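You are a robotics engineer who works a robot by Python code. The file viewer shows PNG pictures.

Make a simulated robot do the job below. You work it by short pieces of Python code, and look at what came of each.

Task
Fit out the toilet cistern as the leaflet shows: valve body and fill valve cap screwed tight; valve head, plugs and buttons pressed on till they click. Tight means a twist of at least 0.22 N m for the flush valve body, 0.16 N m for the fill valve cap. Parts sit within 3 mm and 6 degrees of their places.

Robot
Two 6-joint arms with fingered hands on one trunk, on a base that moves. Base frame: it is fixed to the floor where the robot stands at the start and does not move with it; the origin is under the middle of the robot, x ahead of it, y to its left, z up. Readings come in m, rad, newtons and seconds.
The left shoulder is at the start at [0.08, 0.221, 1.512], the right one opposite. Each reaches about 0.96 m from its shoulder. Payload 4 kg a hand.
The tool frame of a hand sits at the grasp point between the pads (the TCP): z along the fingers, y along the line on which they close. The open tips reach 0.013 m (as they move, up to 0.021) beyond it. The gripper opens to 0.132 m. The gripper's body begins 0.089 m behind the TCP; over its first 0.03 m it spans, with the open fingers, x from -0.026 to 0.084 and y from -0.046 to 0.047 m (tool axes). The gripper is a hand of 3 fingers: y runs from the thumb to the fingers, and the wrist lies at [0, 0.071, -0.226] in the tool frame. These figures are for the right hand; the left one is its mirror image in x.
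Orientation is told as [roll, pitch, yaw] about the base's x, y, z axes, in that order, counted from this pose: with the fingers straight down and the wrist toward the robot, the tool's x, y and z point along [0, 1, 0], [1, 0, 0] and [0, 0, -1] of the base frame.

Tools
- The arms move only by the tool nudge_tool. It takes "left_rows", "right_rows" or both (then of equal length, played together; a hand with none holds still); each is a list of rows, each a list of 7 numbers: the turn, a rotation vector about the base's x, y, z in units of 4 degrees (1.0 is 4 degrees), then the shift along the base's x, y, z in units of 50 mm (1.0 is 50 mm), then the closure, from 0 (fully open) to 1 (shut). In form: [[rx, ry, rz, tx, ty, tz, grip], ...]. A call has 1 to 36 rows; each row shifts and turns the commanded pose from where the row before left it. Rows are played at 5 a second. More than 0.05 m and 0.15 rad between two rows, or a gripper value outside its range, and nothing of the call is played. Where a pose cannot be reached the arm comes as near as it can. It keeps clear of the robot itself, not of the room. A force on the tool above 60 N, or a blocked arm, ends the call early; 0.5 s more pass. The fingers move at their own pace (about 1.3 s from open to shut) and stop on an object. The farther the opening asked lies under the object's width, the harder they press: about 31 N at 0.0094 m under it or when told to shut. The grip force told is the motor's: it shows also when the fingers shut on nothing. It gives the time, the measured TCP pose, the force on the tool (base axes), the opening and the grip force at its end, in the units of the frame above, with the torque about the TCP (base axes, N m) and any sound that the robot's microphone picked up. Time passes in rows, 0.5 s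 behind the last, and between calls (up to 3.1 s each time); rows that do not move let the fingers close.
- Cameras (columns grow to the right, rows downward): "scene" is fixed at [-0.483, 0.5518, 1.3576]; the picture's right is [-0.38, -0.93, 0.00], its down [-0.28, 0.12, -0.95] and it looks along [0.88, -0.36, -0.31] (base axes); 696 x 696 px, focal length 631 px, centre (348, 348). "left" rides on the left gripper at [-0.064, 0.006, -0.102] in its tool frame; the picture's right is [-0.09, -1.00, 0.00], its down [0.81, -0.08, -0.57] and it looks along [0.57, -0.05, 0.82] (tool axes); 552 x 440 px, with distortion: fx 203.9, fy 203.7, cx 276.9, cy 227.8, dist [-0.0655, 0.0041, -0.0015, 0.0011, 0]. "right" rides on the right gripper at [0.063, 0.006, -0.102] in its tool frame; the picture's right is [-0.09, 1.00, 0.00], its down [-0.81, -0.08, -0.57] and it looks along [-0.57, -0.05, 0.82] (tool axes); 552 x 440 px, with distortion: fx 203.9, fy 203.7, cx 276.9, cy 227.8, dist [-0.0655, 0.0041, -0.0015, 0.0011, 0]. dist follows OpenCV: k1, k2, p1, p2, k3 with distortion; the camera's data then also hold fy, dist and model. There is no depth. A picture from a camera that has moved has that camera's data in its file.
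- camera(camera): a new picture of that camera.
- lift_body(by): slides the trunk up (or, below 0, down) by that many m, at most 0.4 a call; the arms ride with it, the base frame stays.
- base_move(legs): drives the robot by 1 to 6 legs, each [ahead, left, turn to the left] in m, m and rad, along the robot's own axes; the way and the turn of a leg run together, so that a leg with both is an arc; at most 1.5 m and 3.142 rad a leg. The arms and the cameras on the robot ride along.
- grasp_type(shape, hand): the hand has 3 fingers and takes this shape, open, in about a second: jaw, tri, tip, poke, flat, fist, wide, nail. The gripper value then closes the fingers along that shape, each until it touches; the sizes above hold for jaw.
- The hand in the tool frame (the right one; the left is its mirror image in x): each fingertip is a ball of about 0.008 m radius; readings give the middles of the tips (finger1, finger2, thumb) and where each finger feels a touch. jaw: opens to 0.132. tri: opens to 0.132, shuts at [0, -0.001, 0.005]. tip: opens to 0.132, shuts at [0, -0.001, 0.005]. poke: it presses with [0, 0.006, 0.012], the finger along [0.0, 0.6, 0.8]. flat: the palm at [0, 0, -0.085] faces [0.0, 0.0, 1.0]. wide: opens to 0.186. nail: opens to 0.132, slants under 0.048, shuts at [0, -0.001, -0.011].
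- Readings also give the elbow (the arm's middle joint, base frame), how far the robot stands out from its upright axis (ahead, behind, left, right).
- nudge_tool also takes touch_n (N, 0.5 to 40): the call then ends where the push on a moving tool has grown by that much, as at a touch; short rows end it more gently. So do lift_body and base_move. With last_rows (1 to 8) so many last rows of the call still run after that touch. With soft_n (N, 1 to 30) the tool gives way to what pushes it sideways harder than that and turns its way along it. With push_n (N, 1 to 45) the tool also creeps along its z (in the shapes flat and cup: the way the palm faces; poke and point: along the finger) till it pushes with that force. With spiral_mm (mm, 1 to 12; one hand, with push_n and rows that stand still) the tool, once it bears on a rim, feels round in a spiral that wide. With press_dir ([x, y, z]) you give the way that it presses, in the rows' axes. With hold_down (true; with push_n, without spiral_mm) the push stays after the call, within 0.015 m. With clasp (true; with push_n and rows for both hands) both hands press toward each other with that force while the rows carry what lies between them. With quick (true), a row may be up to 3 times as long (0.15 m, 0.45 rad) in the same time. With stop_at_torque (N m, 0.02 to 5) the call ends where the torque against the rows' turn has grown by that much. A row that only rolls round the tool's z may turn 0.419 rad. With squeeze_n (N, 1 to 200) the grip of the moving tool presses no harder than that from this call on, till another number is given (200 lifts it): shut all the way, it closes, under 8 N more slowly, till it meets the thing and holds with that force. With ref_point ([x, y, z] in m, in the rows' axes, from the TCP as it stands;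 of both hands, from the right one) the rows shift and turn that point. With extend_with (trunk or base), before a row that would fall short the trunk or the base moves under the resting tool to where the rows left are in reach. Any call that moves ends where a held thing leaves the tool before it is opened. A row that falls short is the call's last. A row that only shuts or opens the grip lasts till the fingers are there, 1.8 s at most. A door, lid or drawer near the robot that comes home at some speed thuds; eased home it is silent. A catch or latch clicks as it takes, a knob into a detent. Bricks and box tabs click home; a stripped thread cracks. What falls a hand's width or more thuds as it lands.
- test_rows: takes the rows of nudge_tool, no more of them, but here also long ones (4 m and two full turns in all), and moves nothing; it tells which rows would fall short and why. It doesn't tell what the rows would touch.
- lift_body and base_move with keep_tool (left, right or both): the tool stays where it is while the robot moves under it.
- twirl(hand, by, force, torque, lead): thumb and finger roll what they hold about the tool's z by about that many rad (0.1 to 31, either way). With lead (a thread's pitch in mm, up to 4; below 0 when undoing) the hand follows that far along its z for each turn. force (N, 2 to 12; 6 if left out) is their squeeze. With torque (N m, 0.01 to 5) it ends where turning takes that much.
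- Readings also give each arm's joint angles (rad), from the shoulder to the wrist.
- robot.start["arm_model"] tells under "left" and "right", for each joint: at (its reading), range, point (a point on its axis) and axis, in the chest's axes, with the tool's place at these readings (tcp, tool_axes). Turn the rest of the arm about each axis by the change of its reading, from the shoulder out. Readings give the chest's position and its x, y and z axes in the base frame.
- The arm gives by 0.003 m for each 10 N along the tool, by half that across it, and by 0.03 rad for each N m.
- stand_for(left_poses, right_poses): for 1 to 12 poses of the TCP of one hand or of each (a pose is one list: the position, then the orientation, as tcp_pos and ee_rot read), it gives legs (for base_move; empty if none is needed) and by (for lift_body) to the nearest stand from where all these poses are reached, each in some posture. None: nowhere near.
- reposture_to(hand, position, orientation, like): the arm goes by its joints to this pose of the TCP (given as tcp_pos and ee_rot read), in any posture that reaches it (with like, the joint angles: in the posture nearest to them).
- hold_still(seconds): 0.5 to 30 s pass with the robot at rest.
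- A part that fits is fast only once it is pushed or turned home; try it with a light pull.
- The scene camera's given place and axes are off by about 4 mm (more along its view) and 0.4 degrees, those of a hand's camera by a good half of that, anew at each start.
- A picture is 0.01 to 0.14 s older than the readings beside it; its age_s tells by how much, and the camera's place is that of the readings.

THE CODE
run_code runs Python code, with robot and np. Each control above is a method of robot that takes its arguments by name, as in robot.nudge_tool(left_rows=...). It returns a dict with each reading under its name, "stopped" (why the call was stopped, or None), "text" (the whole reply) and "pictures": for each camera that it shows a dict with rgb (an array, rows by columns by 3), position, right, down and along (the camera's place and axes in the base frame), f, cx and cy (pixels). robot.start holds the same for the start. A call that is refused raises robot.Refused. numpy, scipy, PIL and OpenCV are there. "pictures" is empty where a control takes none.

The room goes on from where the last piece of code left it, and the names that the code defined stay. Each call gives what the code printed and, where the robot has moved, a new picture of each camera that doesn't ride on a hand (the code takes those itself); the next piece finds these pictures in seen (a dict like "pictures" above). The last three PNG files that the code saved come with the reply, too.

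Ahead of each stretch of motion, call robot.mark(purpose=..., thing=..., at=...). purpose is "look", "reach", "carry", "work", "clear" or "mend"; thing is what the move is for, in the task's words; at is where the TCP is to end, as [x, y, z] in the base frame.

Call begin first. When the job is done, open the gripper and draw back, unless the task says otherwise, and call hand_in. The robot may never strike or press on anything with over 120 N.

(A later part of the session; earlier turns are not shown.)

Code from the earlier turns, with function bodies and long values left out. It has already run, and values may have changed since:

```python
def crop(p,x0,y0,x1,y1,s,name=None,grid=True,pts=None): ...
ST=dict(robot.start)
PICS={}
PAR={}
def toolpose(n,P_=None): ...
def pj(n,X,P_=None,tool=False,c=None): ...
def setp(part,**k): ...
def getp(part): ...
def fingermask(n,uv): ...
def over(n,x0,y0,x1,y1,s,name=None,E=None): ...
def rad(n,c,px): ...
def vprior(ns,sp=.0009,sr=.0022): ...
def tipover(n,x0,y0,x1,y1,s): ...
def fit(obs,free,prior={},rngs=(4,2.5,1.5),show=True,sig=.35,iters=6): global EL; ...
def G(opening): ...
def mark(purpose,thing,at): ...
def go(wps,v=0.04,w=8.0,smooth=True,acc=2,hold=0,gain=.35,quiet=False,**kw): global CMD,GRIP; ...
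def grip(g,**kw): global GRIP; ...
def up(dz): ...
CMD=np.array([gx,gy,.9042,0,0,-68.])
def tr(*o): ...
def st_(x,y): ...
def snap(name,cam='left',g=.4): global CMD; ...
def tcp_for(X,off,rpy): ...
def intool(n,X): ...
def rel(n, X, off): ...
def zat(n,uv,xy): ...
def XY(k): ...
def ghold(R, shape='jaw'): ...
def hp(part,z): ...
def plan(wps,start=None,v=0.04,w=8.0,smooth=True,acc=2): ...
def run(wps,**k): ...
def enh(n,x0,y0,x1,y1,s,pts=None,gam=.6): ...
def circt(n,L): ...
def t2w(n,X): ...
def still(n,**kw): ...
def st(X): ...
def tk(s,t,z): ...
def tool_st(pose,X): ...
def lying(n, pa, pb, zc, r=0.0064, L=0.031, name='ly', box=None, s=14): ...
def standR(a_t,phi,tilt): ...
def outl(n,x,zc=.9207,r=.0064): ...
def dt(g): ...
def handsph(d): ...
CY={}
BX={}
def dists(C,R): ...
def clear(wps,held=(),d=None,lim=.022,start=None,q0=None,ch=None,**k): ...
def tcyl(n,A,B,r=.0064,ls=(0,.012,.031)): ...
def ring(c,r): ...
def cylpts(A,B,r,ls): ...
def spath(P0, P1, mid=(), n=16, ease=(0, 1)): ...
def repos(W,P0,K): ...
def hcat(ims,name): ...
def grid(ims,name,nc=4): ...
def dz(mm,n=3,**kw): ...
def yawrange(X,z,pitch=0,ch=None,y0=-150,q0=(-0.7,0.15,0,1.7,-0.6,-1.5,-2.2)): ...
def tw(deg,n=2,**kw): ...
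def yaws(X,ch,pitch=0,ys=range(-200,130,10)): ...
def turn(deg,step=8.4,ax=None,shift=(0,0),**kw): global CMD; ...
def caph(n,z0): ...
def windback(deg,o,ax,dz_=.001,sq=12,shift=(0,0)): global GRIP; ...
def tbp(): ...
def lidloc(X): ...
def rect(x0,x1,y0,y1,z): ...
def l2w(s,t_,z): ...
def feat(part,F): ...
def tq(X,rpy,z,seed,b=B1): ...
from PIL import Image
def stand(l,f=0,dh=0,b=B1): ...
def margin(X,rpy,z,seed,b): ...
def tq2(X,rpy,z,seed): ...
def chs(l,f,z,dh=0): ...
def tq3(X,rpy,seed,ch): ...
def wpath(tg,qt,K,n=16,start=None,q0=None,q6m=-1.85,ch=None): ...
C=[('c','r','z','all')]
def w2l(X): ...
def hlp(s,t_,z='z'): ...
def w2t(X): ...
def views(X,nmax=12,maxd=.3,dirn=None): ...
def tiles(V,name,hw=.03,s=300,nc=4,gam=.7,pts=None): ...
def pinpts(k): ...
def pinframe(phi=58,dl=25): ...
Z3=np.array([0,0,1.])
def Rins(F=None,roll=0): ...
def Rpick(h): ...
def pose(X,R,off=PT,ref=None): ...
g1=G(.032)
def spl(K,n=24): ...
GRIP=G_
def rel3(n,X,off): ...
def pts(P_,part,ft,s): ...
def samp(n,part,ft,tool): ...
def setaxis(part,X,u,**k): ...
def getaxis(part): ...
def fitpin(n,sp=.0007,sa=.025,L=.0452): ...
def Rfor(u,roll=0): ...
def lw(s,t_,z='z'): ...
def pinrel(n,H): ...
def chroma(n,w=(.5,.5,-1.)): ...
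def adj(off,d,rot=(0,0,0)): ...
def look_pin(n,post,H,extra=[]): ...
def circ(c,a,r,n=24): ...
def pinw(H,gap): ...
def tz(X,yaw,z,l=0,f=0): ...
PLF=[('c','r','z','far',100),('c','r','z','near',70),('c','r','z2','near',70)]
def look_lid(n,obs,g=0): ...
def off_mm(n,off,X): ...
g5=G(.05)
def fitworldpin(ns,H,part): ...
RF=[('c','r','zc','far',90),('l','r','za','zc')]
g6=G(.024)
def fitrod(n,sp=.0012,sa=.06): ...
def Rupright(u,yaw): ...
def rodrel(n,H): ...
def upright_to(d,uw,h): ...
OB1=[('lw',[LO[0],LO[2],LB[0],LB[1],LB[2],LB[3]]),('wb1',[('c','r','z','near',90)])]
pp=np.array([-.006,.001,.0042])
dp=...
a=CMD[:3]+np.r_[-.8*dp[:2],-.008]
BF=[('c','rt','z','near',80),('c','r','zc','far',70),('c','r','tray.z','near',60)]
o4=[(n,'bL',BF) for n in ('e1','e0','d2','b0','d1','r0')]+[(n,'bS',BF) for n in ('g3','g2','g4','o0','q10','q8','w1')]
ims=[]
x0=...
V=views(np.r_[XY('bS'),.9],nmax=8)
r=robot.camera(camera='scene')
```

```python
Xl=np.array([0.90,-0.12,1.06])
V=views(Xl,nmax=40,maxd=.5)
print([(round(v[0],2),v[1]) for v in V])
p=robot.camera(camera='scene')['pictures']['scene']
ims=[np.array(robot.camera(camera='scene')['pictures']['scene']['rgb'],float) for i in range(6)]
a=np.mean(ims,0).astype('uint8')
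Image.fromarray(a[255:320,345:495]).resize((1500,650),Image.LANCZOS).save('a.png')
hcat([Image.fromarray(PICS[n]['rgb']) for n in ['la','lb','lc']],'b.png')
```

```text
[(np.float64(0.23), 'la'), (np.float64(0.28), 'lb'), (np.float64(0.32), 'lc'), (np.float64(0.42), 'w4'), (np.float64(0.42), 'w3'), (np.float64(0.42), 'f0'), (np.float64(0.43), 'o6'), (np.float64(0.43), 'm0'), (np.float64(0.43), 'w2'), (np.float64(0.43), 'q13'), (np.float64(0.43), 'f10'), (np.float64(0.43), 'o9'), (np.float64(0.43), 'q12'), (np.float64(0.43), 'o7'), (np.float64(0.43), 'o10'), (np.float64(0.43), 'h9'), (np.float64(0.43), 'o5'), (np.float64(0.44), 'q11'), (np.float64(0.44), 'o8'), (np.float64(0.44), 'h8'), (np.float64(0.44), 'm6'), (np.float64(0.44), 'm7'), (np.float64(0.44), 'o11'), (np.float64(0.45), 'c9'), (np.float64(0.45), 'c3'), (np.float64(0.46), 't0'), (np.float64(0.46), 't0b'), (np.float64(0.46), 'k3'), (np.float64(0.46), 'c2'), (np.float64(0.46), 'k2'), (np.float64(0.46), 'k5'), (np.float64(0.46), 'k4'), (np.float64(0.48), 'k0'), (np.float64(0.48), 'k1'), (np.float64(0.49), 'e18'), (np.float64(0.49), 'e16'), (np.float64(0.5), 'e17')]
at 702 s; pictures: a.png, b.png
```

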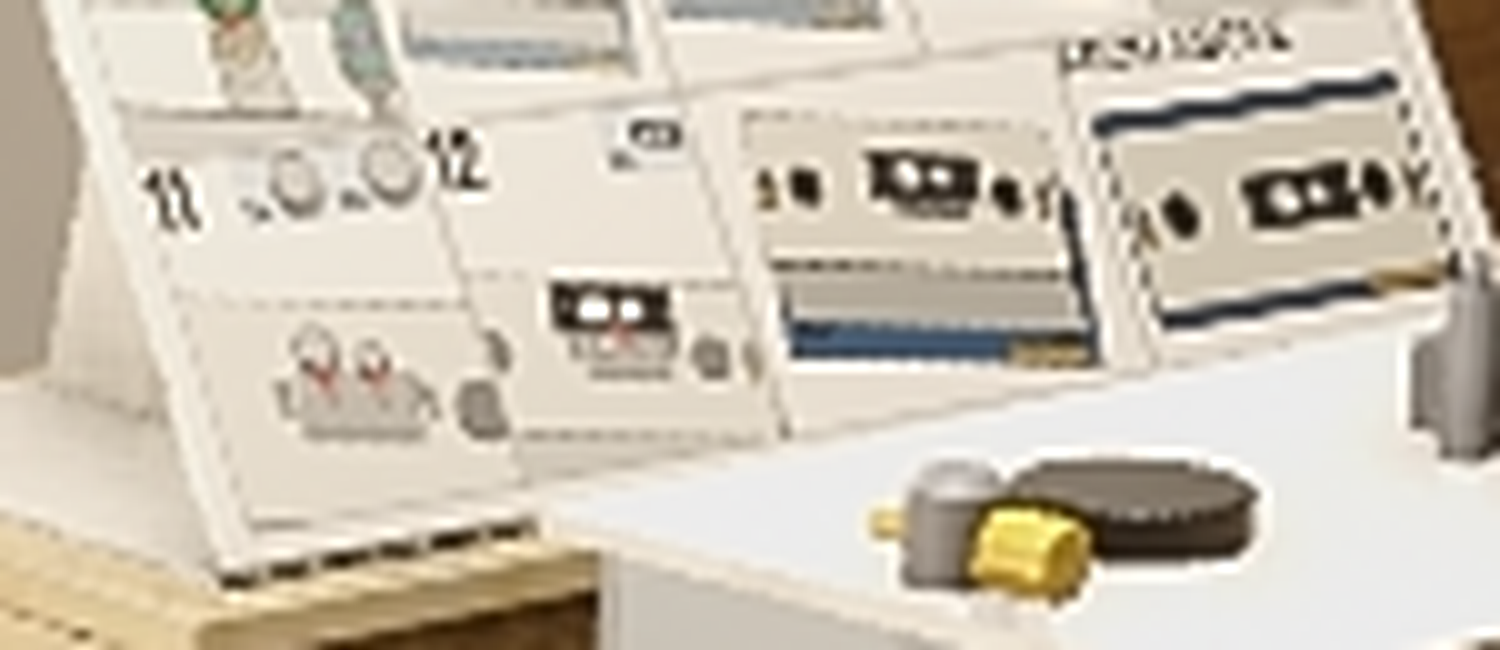

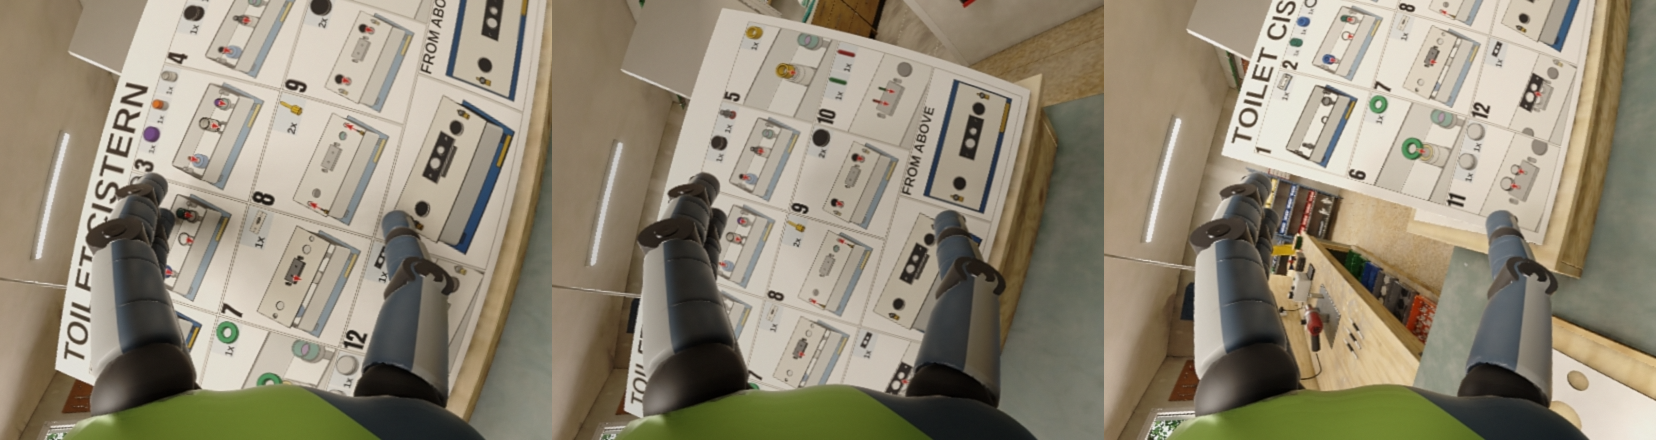

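```python
for n in [k for k in PICS if k[0] in 'qr' and 'cmd' in PICS[k] and not k.endswith('s')]: print(n,PICS[n]['cmd'].round(3),PICS[n]['tips'][2] if PICS[n]['tips'].ndim>1 else '')
cz=ST['chest position'][2];print(cz,ST['left_joint angles'])
for y in (-60,-75,-90,-105,-120,-135,-150,-165):
    print(y,tz([.4964,.2967,.907],y,cz),tz([.4964,.2967,.97],y,cz),'|',tz([.28,.437,.907],y,cz),tz([.28,.437,.97],y,cz),'|',tz([*XY('wb2'),1.14],y,cz))
print(C,PLF,RF,OB1,sep='\n')
```

```text
q0 [   0.51     0.529    0.938    0.       0.    -100.   ] [ 0.0003 -0.0438  0.0038]
q1 [   0.509    0.531    0.906    0.       0.    -100.   ] [ 0.0002 -0.0377  0.0041]
q2 [   0.51     0.531    0.947    0.       0.    -100.   ] [-0.0003 -0.028   0.0029]
q3 [   0.607   -0.344    1.113    0.       0.    -168.   ] [-0.0003 -0.028   0.0029]
q4 [   0.606   -0.345    1.085    0.       0.    -168.   ] [-0.0003 -0.028   0.0029]
q5 [   0.606   -0.345    1.079    0.       0.    -168.   ] [-0.0003 -0.028   0.0029]
q6 [   0.57    -0.353    1.098    0.       0.    -168.   ] [-0.0005 -0.0353  0.0044]
q7 [   0.57    -0.353    1.082    0.       0.    -168.   ] [-0.0007 -0.0339  0.0029]
q8 [  0.302   0.366   0.938   0.      0.    -68.   ] [ 0.0001 -0.0379  0.0046]
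q9 [  0.302   0.364   0.907   0.      0.    -68.   ] [ 0.0001 -0.0379  0.0046]
q10 [  0.304   0.365   0.947   0.      0.    -68.   ] [ 0.0002 -0.0285  0.004 ]
q11 [   0.524   -0.088    1.108    0.       0.    -164.   ] [ 0.0003 -0.0287  0.0038]
q12 [   0.524   -0.087    1.086    0.       0.    -164.   ] [-0.0003 -0.029   0.0033]
q13 [   0.524   -0.088    1.081    0.       0.    -164.   ] [-0.0003 -0.029   0.0033]
q14 [   0.489   -0.098    1.1      0.       0.    -164.   ] [ 0.0003 -0.0357  0.0034]
q15 [   0.489   -0.098    1.089    0.       0.    -164.   ] [-0.0003 -0.0341  0.0038]
r0 [   0.466    0.153    0.973    0.       0.    -152.   ] [-0.0001 -0.0219  0.0045]
r1 [   0.466    0.153    0.945    0.       0.    -152.   ] [-0.0001 -0.0219  0.0045]
r2 [   0.466    0.153    0.945    0.       0.    -152.   ] [ 0.0003 -0.0057  0.0038]
r3 [   0.466    0.153    0.995    0.       0.    -152.   ] [ 0.0003 -0.0057  0.0038]
r4 [   0.571   -0.229    1.149   -1.586   -5.178 -162.928] [ 0.0003 -0.0079  0.0041]
r5 [   0.571   -0.228    1.143   -0.314   -4.033 -163.03 ] [ 0.0003 -0.0079  0.0041]
r6 [   0.573   -0.229    1.134   -0.314   -4.033 -163.03 ] [ 0.0003 -0.0079  0.0041]
r7 [   0.571   -0.229    1.102   -0.314   -4.033 -163.03 ] [-0.0004 -0.0062  0.004 ]
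r8 [   0.482    0.101    0.973    0.       0.    -155.   ] [ 0.0003 -0.0223  0.0042]
r9 [   0.482    0.101    0.944    0.       0.    -155.   ] [ 0.0003 -0.0223  0.0042]
r10 [   0.482    0.101    0.994    0.       0.    -155.   ] [-0.0002 -0.0063  0.003 ]
r11 [   0.482    0.102    0.994    0.       0.    -155.   ] [-0.0003 -0.0053  0.0027]
r12 [   0.482    0.104    0.965   -1.048   -2.901 -154.973] [-0.0003 -0.0053  0.0027]
r13 [   0.484    0.105    0.946    0.       0.    -155.   ] [ 0.0001 -0.0219  0.0043]
r14 [   0.481    0.099    0.944    0.       0.    -155.   ] [ 0.0001 -0.0219  0.0043]
r15 [   0.481    0.099    0.944    0.       0.    -155.   ] [ 0.0008 -0.0077  0.0022]
r16 [   0.481    0.099    0.994    0.       0.    -155.   ] [ 0.0008 -0.0077  0.0022]
r17 [   0.583   -0.272    1.147   -1.785   -4.21  -162.934] [ 0.0005 -0.0077  0.0044]
r18 [   0.584   -0.272    1.142    0.257   -3.276 -163.068] [-0.0008 -0.0102  0.0039]
r19 [   0.584   -0.272    1.133    0.257   -3.276 -163.068] [-0.0008 -0.0102  0.0039]
r20 [   0.583   -0.272    1.1      0.257   -3.276 -163.068] [-0.0008 -0.0102  0.0039]
1.4679 [-0.974, 0.813, 0.0, 1.147, -0.529, -1.58, -2.243]
-60 [1.38, -1.86, -1.43, 0.0] [1.54, -1.99, -1.55, 0.0] | [1.82, -1.6, -1.89, 0.0] [1.97, -1.74, -2.01, 0.0] | [0.03, -2.01, -0.52, 0.038]
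-75 [1.45, -1.71, -1.64, 0.0] [1.61, -1.84, -1.76, 0.0] | [1.87, -1.44, -2.12, 0.0] [2.02, -1.59, -2.22, 0.0] | [0.03, -2.01, -0.76, 0.026]
-90 [1.52, -1.56, -1.86, 0.0] [1.68, -1.7, -1.97, 0.0] | [1.91, -1.29, -2.37, 0.0] [2.06, -1.45, -2.45, 0.0] | [0.03, -1.97, -0.98, 0.029]
-105 [1.59, -1.41, -2.08, 0.0] [1.74, -1.55, -2.18, 0.0] | [1.93, -1.17, -2.66, 0.0] [2.09, -1.35, -2.72, 0.0] | [0.95, -2.01, -1.52, 0.035]
-120 [1.64, -1.27, -2.34, 0.0] [1.79, -1.43, -2.42, 0.0] | [1.95, -1.11, -2.99, 0.0] [2.1, -1.29, -3.0, 0.001] | [1.17, -2.01, -1.75, 0.004]
-135 [1.67, -1.16, -2.62, 0.0] [1.82, -1.33, -2.68, 0.0] | [1.95, -1.06, -3.0, 0.042] [2.11, -1.25, -3.0, 0.047] | [1.27, -1.9, -1.97, 0.0]
-150 [1.69, -1.09, -2.95, 0.0] [1.84, -1.27, -2.97, 0.0] | [1.96, -0.98, -3.0, 0.085] [2.12, -1.16, -3.0, 0.091] | [1.37, -1.78, -2.18, 0.0]
-165 [1.7, -1.06, -3.0, 0.039] [1.85, -1.24, -3.0, 0.042] | [1.96, -0.84, -3.0, 0.125] [2.14, -1.01, -3.0, 0.133] | [1.45, -1.68, -2.4, 0.0]
[('c', 'r', 'z', 'all')]
[('c', 'r', 'z', 'far', 100), ('c', 'r', 'z', 'near', 70), ('c', 'r', 'z2', 'near', 70)]
[('c', 'r', 'zc', 'far', 90), ('l', 'r', 'za', 'zc')]
[('lw', [('s', ('-hl', '-hw', 'z'), ('hl', '-hw', 'z')), ('s', ('hl', 'hw', 'z'), ('-hl', 'hw', 'z')), ('s', ('b0', '-bw', 'bz'), ('b1', '-bw', 'bz')), ('s', ('b1', '-bw', 'bz'), ('b1', 'bw', 'bz')), ('s', ('b1', 'bw', 'bz'), ('b0', 'bw', 'bz')), ('s', ('b0', 'bw', 'bz'), ('b0', '-bw', 'bz'))]), ('wb1', [('c', 'r', 'z', 'near', 90)])]
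at 702 s; pictures: none, as the robot has not moved
```

```python
BX['bezel']=([0.4537,0.4045],np.radians(13.5),(0.025,0.075),0.89,0.897)
CY['btnS']=[.28,.437,.013,.89,.907]
CY['grodI']=[*XY('wb1'),.004,1.085,1.104]
BO=np.array([0,.0015,0.])
tg=tcp_for([*XY('bL'),.940],BO,[0,0,-125])
K=[np.r_[CMD,g6],np.r_[CMD[:2],1.125,CMD[3:],g6],[.575,-.235,1.152,0,0,-161,g6],[.53,-.02,1.15,0,0,-146,g1],[.50,.17,1.07,0,0,-133,g5],[tg[0],tg[1]-.012,.98,0,0,-125.5,g5],tg+[g5]]
W=spl(K,30)
GRIP0=GRIP;GRIP=g6
clear(W,lim=.03);GRIP=GRIP0
CYs=CY.pop('btnL');clear([list(tg[:2])+[.907,0,0,-125,g5]],start=tg,d=.034,q0=[.2,.5,0,1.6,0,-1.2,-2.4]);CY['btnL']=CYs
```

```text
clear: {'block': (0, 0.0), 'grodI': (7, 0.0), 'pegR': (14, 0.0), 'tank': (20, 0.0), 'btnL': (24, 1.0), 'redI': (29, 0.06)} ik err 0.0 q4min 1.14 q6 -1.91 q7 -2.53 -2.24 rows 21
  clear: {'tray': (4, 1.0), 'table': (14, 1.0), 'pin1H': (14, 1.0), 'bezel': (16, 1.0)} ik err 0.0 q4min 1.65 q6 -1.31 q7 -2.47 -2.43 rows 3
at 702 s; pictures: none, as the robot has not moved
```

```python
mark('clear','green rod',[CMD[0],CMD[1],1.135])
grip(g6)
print(ST['left_force'])
mark('reach','large button',tg)
run(W,v=.04,w=8)
snap('u0');snap('u0s','scene')
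Image.fromarray(PICS['u0']['rgb']).resize((1104,880)).save('a.png')
crop(PICS['u0s'],400,260,600,340,6).save('b.png')
```

```text
t 703.8 pos [ 0.5826 -0.272   1.0998] rpy [  -0.17   -3.38 -163.01] F [-0.5, -1.0, -0.3] M [0.0, -0.03, 0.01] open 0.0264 gf 0.1 | stopped: None | left joints allow a turn about the tool's z of: [0.698, -1.047]
   touch [None, None, [0.0046, -0.0242, 0.0137]]
   tips [[-0.0122, 0.0205, 0.0051], [0.0125, 0.0204, 0.006], [-0.0003, -0.0234, 0.0042]]
[-0.5, -1.0, -0.3]
t 708.7 pos [0.4964 0.2992 0.9414] rpy [  -0.23    0.06 -125.08] F [-1.0, -0.2, -0.8] M [-0.01, -0.01, -0.01] open 0.0496 gf 0.1 | stopped: None | left joints allow a turn about the tool's z of: [0.349, -1.222]
   err mm [-0.9  1.3  1.4] deg [ 0.18  0.15 -0.08] q [0.017, 0.129, 0.0, 1.747, -0.431, -1.321, -2.477] chest z 1.4683
  snap u0 cam-derived - cmd [1.4 0.9 1.1] [-0.    0.25 -0.01]
at 709 s; pictures: scene, a.png, b.png
```

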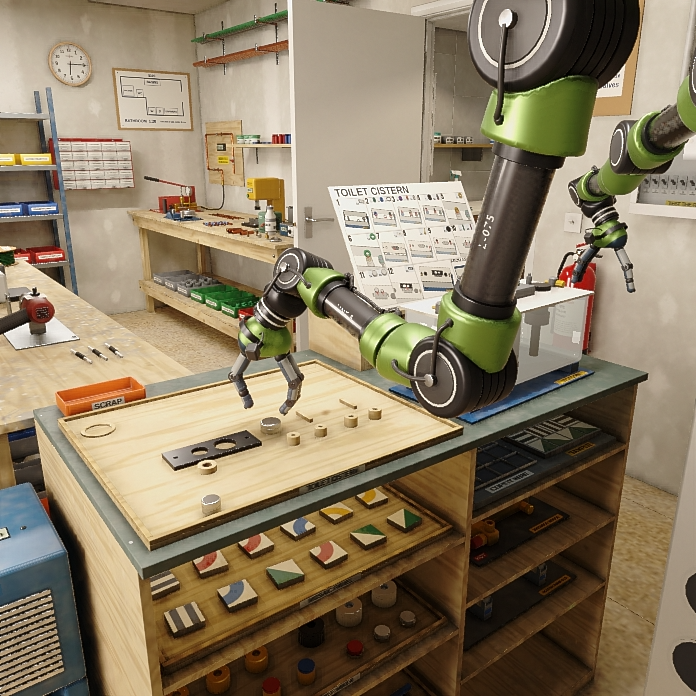

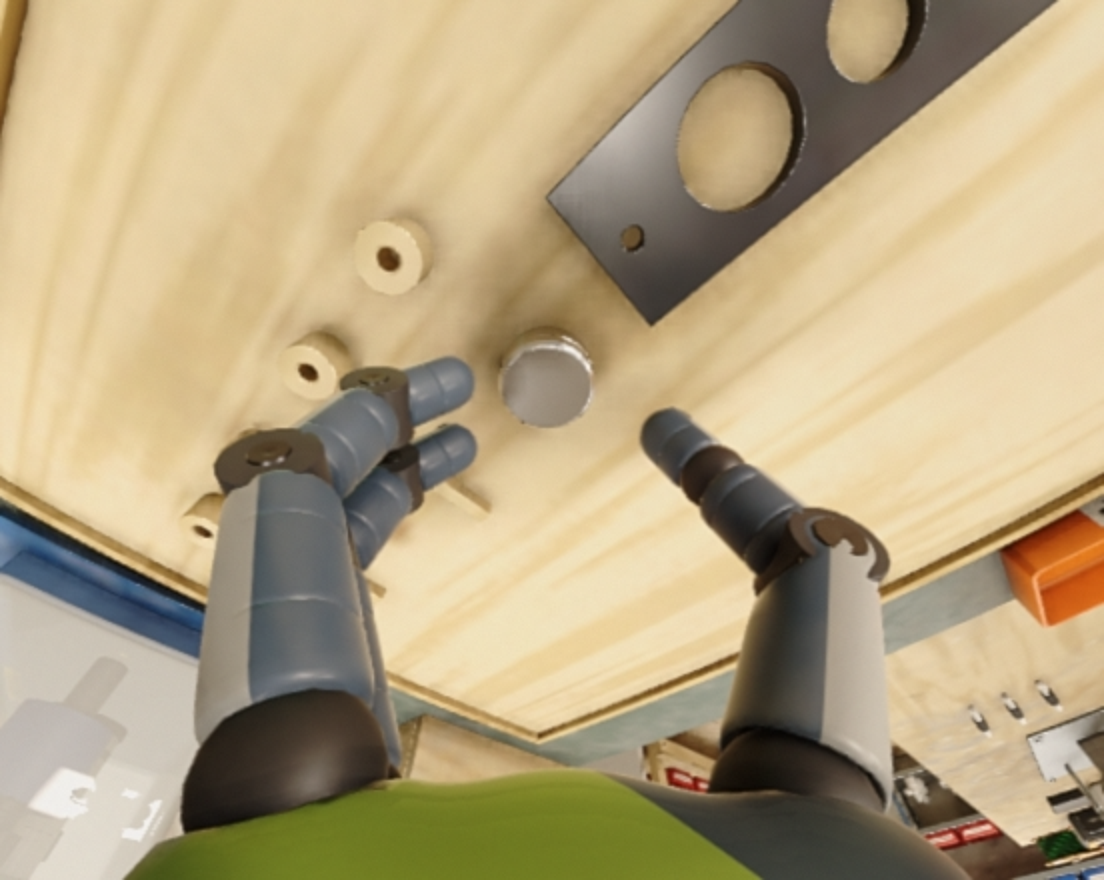

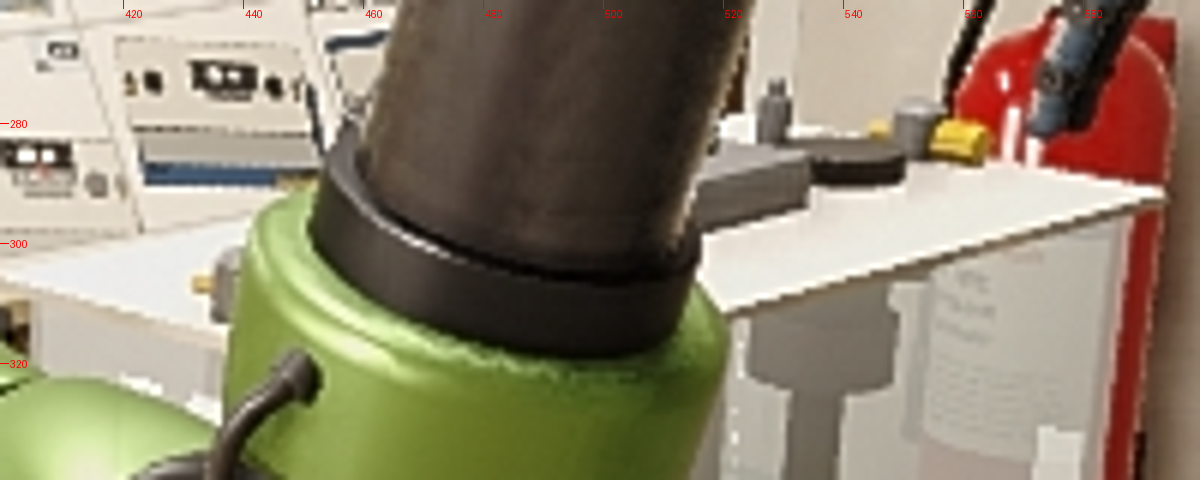

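```python
print(BF)
print(getp('bL'))
ns=['u0','e1','e2','e0','d2','r1','r0']
E,res=fit([(n,'bL',BF[:2]) for n in ns],['bL.x','bL.y','bL.r','bL.rt','bL.z','bL.zc'],{**vprior(['u0'],.0003,.001),**vprior(ns[1:],.0012,.002)},rngs=(2.5,1.5))
hcat([over('u0',235,150,315,230,9),enh('u0',235,150,315,230,9)],'a.png')
off_mm('u0',BO,hp('bL','z'))
```

```text
[('c', 'rt', 'z', 'near', 80), ('c', 'r', 'zc', 'far', 70), ('c', 'r', 'tray.z', 'near', 60)]
{'x': 0.4964, 'y': 0.2967, 'r': 0.0182, 'rt': 0.0168, 'z': 0.9067, 'zc': 0.9053}
rms 0.49 n 473
  bL x=0.4963(0.3) y=0.2964(0.3) r=0.0166(0.2) rt=0.0166(0.1) z=0.9070(0.7) zc=0.9082(0.7)
offset (right, ahead, up) mm [-0.8  1.2 33.5]
at 709 s; pictures: a.png
```

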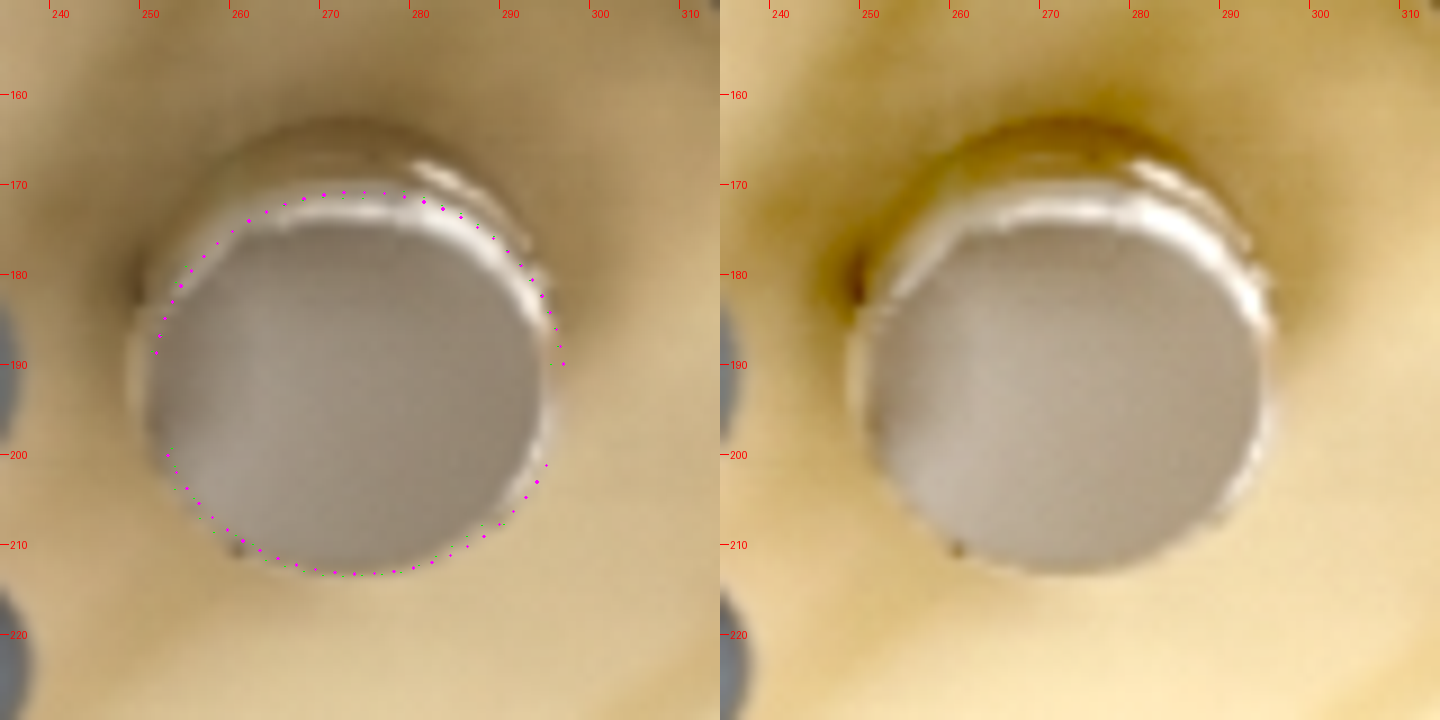

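```python
setp('bL',x=.4967,y=.2958,rt=.0157,z=.907,r=.0175,zc=.9055)
TF=[('c','rt','z','all')]
for n in ns:
    for i in range(6): PAR[f'v.{n}.{i}']=0.
hcat([enh(n,*(pj(n,hp('bL','z'))+[-45,-45]).clip(0,[462,350]).astype(int),*((pj(n,hp('bL','z'))+[-45,-45]).clip(0,[462,350]).astype(int)+90),4,pts=pj(n,ring(hp('bL','z'),.0157)[::3])) for n in ['u0','e1','e0','d2']],'b.png')
E,res=fit([('u0','bL',TF)],['bL.x','bL.y','bL.rt'],vprior(['u0'],.0001,.0005),rngs=(1.5,1.2))
over('u0',235,150,315,230,9,'a.png')
```

```text
rms 0.35 n 45
  bL x=0.4969(0.2) y=0.2948(0.2) rt=0.0157(0.1)
  v.u0 0=-0.0000(0.1) 1=0.0000(0.1) 2=-0.0000(0.1) 3=0.0000(0.5) 4=0.0000(0.5) 5=-0.0000(0.5)
at 709 s; pictures: b.png, a.png
```

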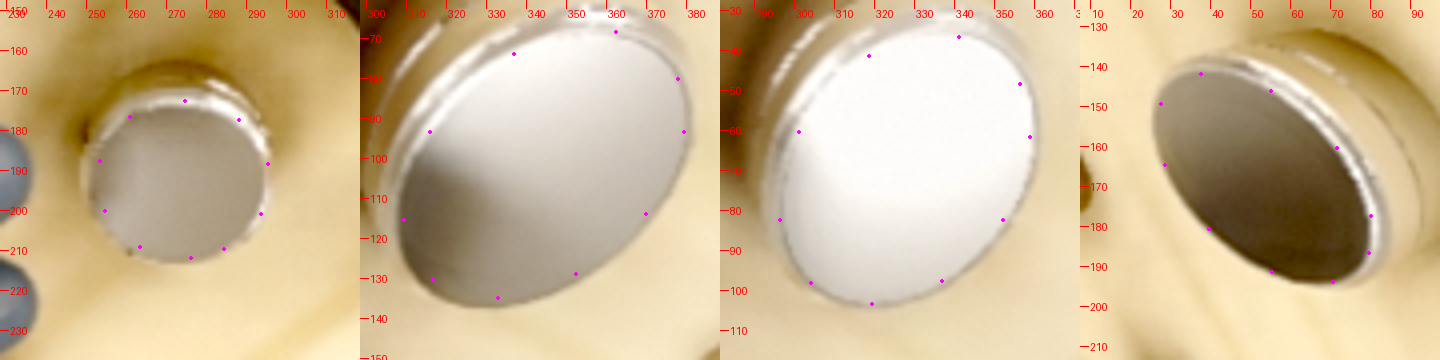

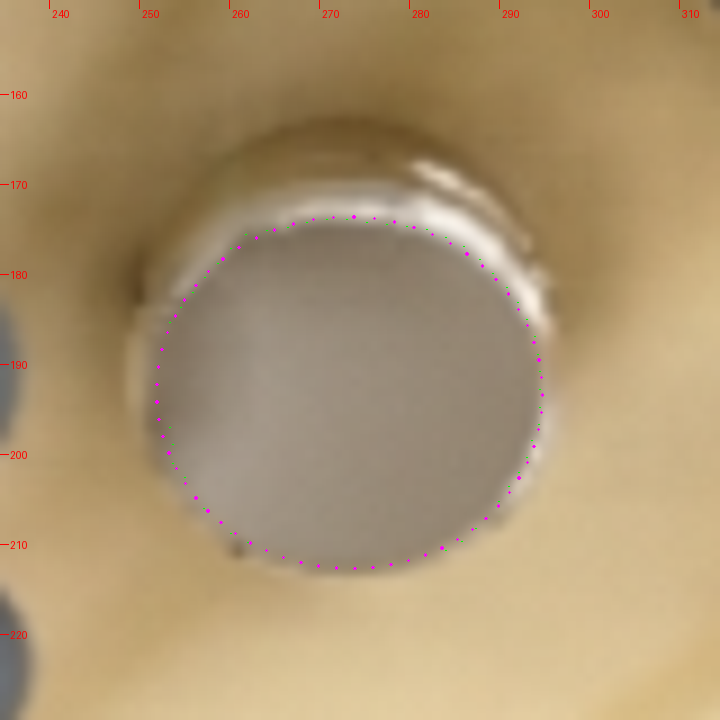

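```python
Xg=np.r_[XY('bL'),.9062]
t_=rel3('u0',Xg,BO);print(np.round(t_,4))
CY.pop('btnL')
mark('reach','large button',t_)
go([[t_[0],t_[1],.922],t_],v=.015,gain=0)
snap('u1',g=0)
E,res=fit([('u1','bL',TF)],['bL.x','bL.y','bL.rt'],vprior(['u1'],.0001,.0005),rngs=(2.5,1.5,1.2))
off_mm('u1',BO,hp('bL','z'))
t,R=toolpose('u1');print('in tool',(R.T@(hp('bL','z')-t)*1e3).round(1))
hcat([over('u1',200,160,350,290,5),enh('u1',200,160,350,290,5)],'a.png')
```

```text
[0.4975 0.2959 0.906 ]
t 710.3 pos [0.4971 0.2973 0.9067] rpy [  -0.23    0.06 -125.08] F [0.1, 0.0, 0.1] M [0.01, 0.04, 0.0] open 0.0496 gf 0.0 | stopped: None | left joints allow a turn about the tool's z of: [0.349, -1.396]
   err mm [-0.4  1.4  0.7] deg [ 0.18  0.15 -0.08] q [0.01, 0.112, 0.0, 1.669, -0.447, -1.234, -2.428] chest z 1.4683
  snap u1 cam-derived - cmd [-1.6  0.2  0.5] [ 0.16  0.16 -0.  ]
rms 0.35 n 54
  bL x=0.4967(0.2) y=0.2940(0.2) rt=0.0162(0.1)
  v.u1 0=-0.0000(0.1) 1=0.0000(0.1) 2=-0.0000(0.1) 3=0.0000(0.5) 4=-0.0000(0.5) 5=-0.0000(0.5)
offset (right, ahead, up) mm [-1.  -0.7 -0.7]
in tool [ 1.2  1.5 -0.7]
at 710 s; pictures: scene, a.png
```

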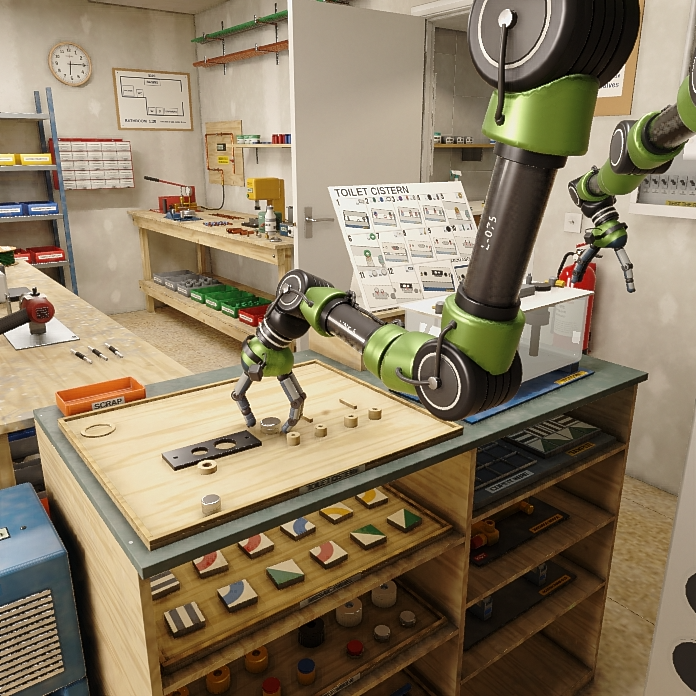

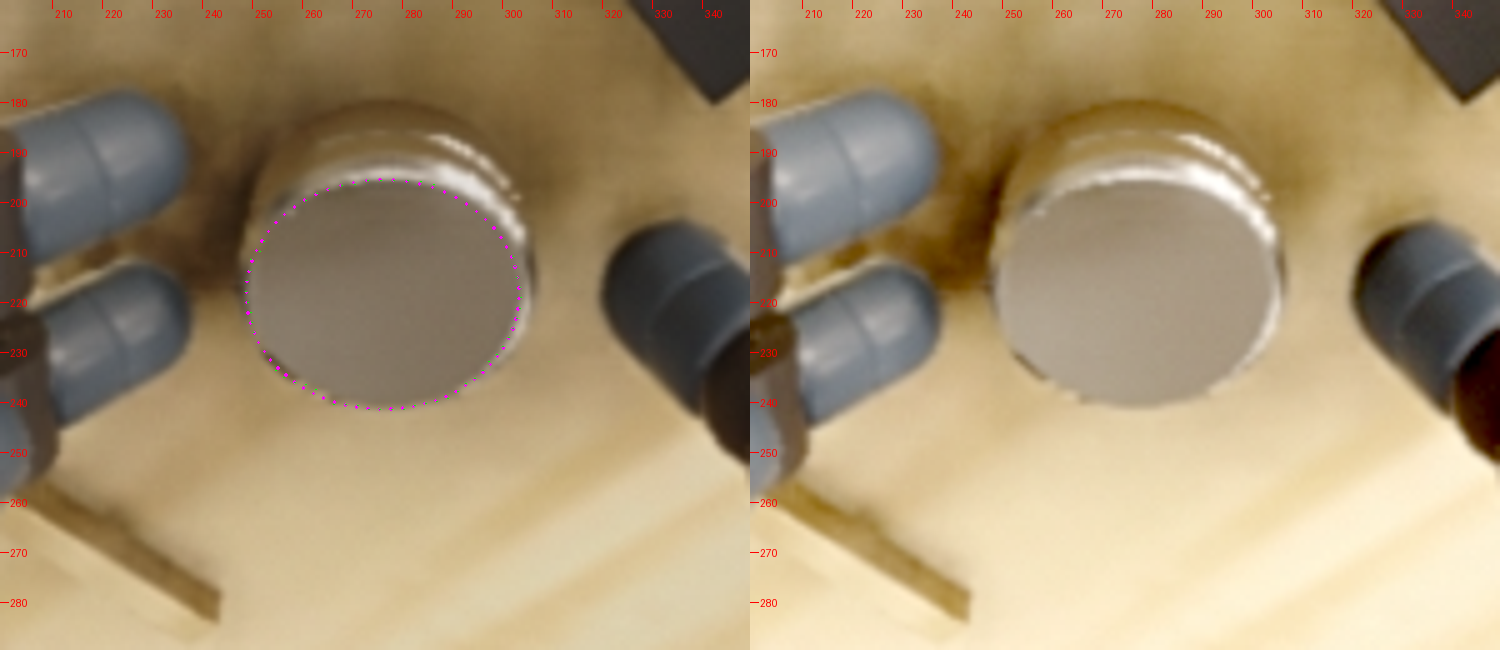

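```python
grip(1,squeeze_n=12)
snap('u2',g=0)
E,res=fit([('u2','bL',TF)],['bL.x','bL.y','bL.rt'],vprior(['u2'],.0001,.0005),rngs=(2.5,1.5,1.2))
t,R=toolpose('u2');print('in tool',(R.T@(hp('bL','z')-t)*1e3).round(1))
hcat([over('u2',200,160,350,290,5),enh('u2',200,160,350,290,5)],'a.png')
print([k for k in PAR if k.startswith('h') ][:60])
```

```text
t 711.8 pos [0.4973 0.2973 0.9067] rpy [  -0.23    0.06 -125.08] F [0.0, 0.4, 0.2] M [0.0, -0.02, 0.01] open 0.0276 gf 10.9 | stopped: None | left joints allow a turn about the tool's z of: [0.349, -1.396]
   touch [[-0.0084, 0.016, 0.0044], [0.0092, 0.0167, 0.0064], [0.001, -0.017, 0.0043]]
   tips [[-0.0117, 0.0212, 0.0052], [0.0112, 0.0215, 0.0058], [0.001, -0.0234, 0.004]]
  snap u2 cam-derived - cmd [-1.3  0.3  0.5] [ 0.16  0.15 -0.  ]
rms 0.32 n 37
  bL x=0.4970(0.2) y=0.2944(0.2) rt=0.0162(0.1)
  v.u2 0=-0.0000(0.1) 1=0.0000(0.1) 2=-0.0000(0.1) 3=0.0000(0.5) 4=0.0000(0.5) 5=-0.0000(0.5)
in tool [ 1.2  1.2 -0.7]
['hg.x', 'hg.y', 'hg.z', 'hg.z2', 'hg.r', 'hg.ri', 'hg.tx', 'hg.ty', 'hg.zp', 'hg.h', 'ht.x', 'ht.y', 'ht.z', 'ht.h', 'ht.r', 'ht.tx', 'ht.ty', 'ht.zp', 'hb.x', 'hb.y', 'hb.z', 'hb.h', 'hb.r', 'hb.tx', 'hb.ty', 'hb.zp', 'hp.x', 'hp.y', 'hp.z', 'hp.h', 'hp.r', 'hp.tx', 'hp.ty', 'hp.zp', 'ho.x', 'ho.y', 'ho.z', 'ho.h', 'ho.r', 'ho.tx', 'ho.ty', 'ho.zp', 'hw.x', 'hw.y', 'hw.z', 'hw.z2', 'hw.zk', 'hw.r', 'hw.ri', 'hw.tx', 'hw.ty', 'hw.zp', 'hw.zg0', 'hw.zg1', 'hc.x', 'hc.y', 'hc.z', 'hc.z2', 'hc.r', 'hc.tx']
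at 712 s; pictures: scene, a.png
```

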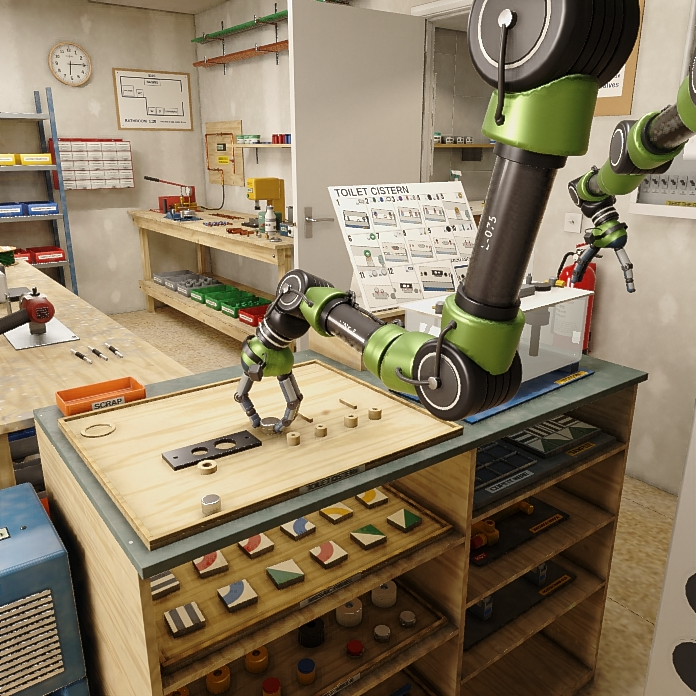

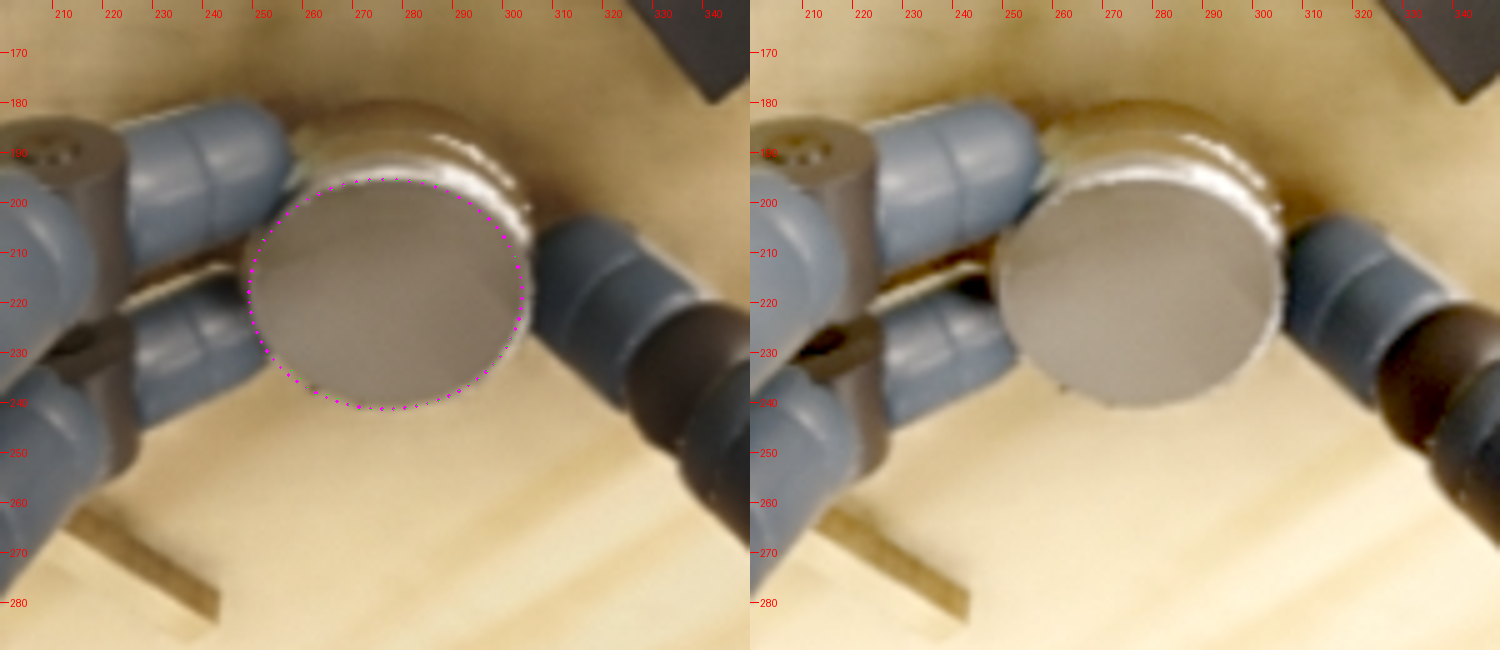

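```python
setp('bL',x=.4962,y=.2953,z=.9085,rt=.016,r=.0175,zc=.9065)
F2=[('c','rt','z','all'),('c','r','tray.z','near',45)]
print(PAR['tray.z'])
E,res=fit([(n,'bL',F2) for n in ['u0','u1','e1','e0','d2','r1','r0']],['bL.x','bL.y','bL.rt','bL.z','bL.r'],{**vprior(['u0','u1'],.0007,.002),**vprior(['e1','e0','d2','r1','r0'],.0012,.002)},rngs=(2,1.5,1.2))
t,R=toolpose('u1');print('in tool',(R.T@(hp('bL','z')-t)*1e3).round(1))
grid([over('u0',235,150,315,230,6),over('u1',235,170,315,250,6),over('e1',285,35,395,145,4),over('d2',15,115,115,215,5),over('e0',280,15,380,115,5),over('r1',415,0,515,100,5)],'a.png',3)
```

```text
0.8901092650997613
rms 0.34 n 503
  bL x=0.4963(0.4) y=0.2948(0.4) rt=0.0159(0.1) z=0.9078(0.3) r=0.0182(0.2)
in tool [ 0.3  1.5 -2. ]
at 712 s; pictures: a.png
```

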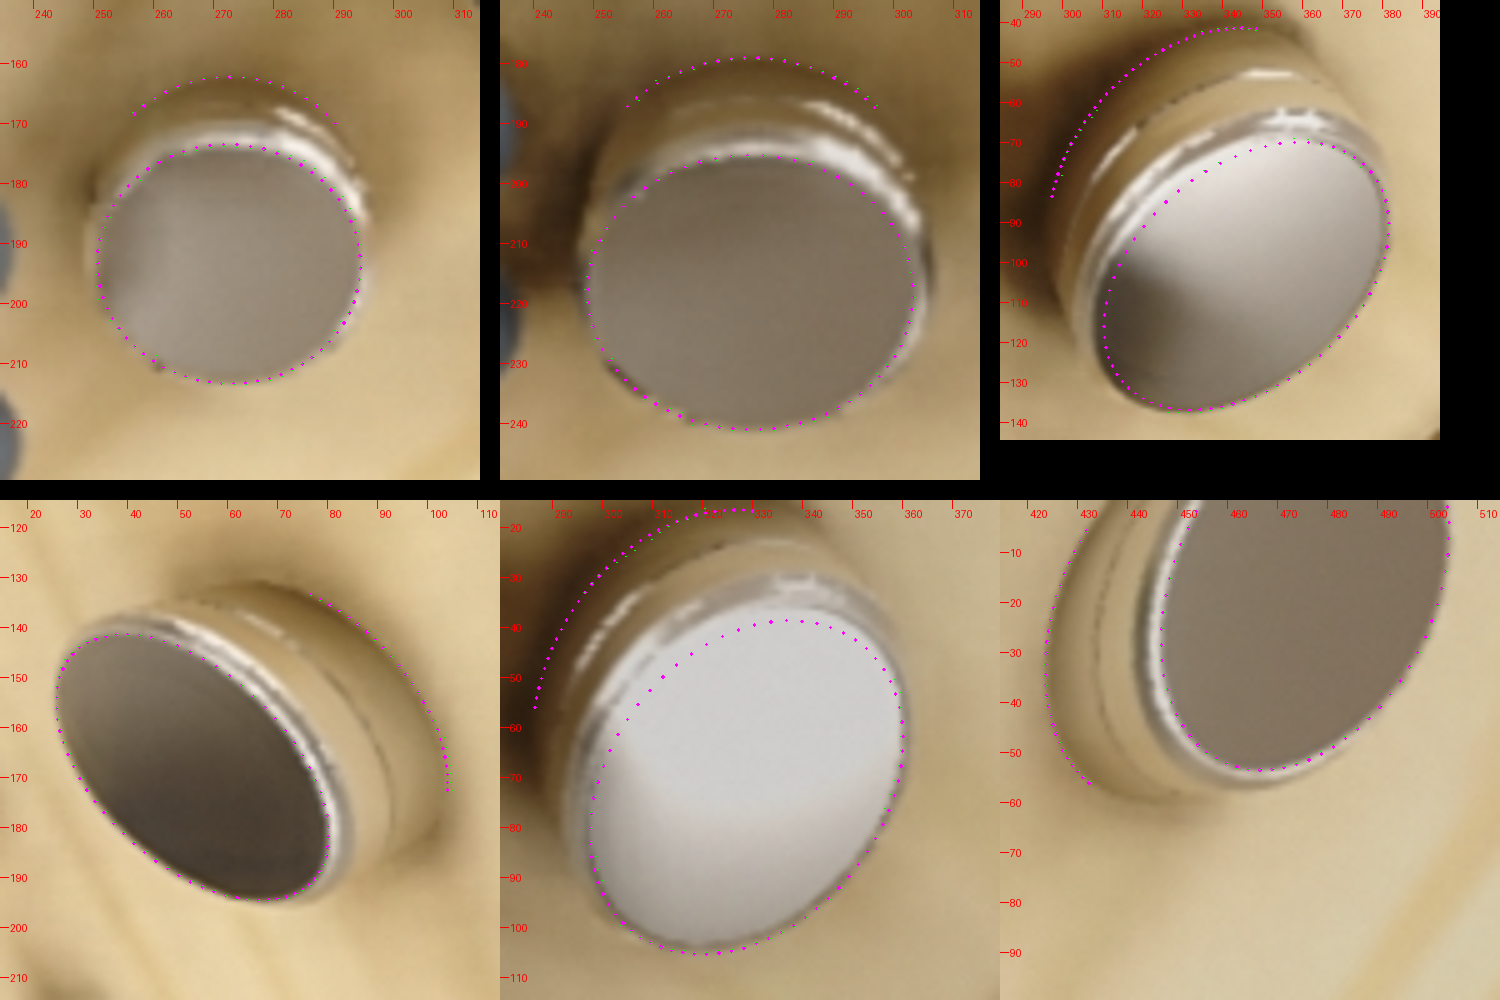

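```python
setp('hB',x=.0003,y=.0012,z=-.002,zb=.0157,rt=.0159,r=.018,tx=0,ty=0,zp=0.006)
HB=np.array([.0003,.0012,.0157])
tg=tcp_for([*XY('wb2'),1.160],HB,[0,0,-162])
K=[CMD,np.r_[CMD[:2],.935,CMD[3:]],[.50,.265,1.02,0,0,-127],[.51,.14,1.13,0,0,-137],[.535,-.04,1.18,0,0,-150],[.56,-.19,1.18,0,0,-160.5],tg]
W=spl(K,30)
clear(W,held=[((0,0,.007),.02)],d=.023,lim=.035)
mark('carry','large button',[tg[0],tg[1],1.112])
run(W,v=.04,w=8)
snap('u3')
Image.fromarray(PICS['u3']['rgb']).resize((1104,880)).save('a.png')
enh('u3',200,110,350,260,7).save('b.png')
```

```text
clear: {'tray': (-11, 0.0), 'table': (-1, 0.0), 'pin1H': (18, 0.0), 'bezel': (19, 0.0)} ik err 0.0 q4min 1.44 q6 -1.94 q7 -2.6 -2.39 rows 19
t 716.3 pos [ 0.5658 -0.2242  1.1743] rpy [  -0.34    0.   -161.92] F [0.1, -0.1, -0.6] M [0.01, 0.01, 0.02] open 0.0274 gf 11.9 | stopped: None | left joints allow a turn about the tool's z of: [0.698, -0.524]
   touch [[-0.0084, 0.0168, 0.0053], [0.0087, 0.0162, 0.0046], [0.0003, -0.017, 0.0042]]
   err mm [-1.3 -0.3 -1.4] deg [0.33 0.11 0.08] q [-0.953, 0.759, 0.0, 1.471, -0.59, -1.77, -2.396] chest z 1.468
  snap u3 cam-derived - cmd [-2.1 -1.2 -1.9] [ 0.38  0.08 -0.04]
at 716 s; pictures: scene, a.png, b.png
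```

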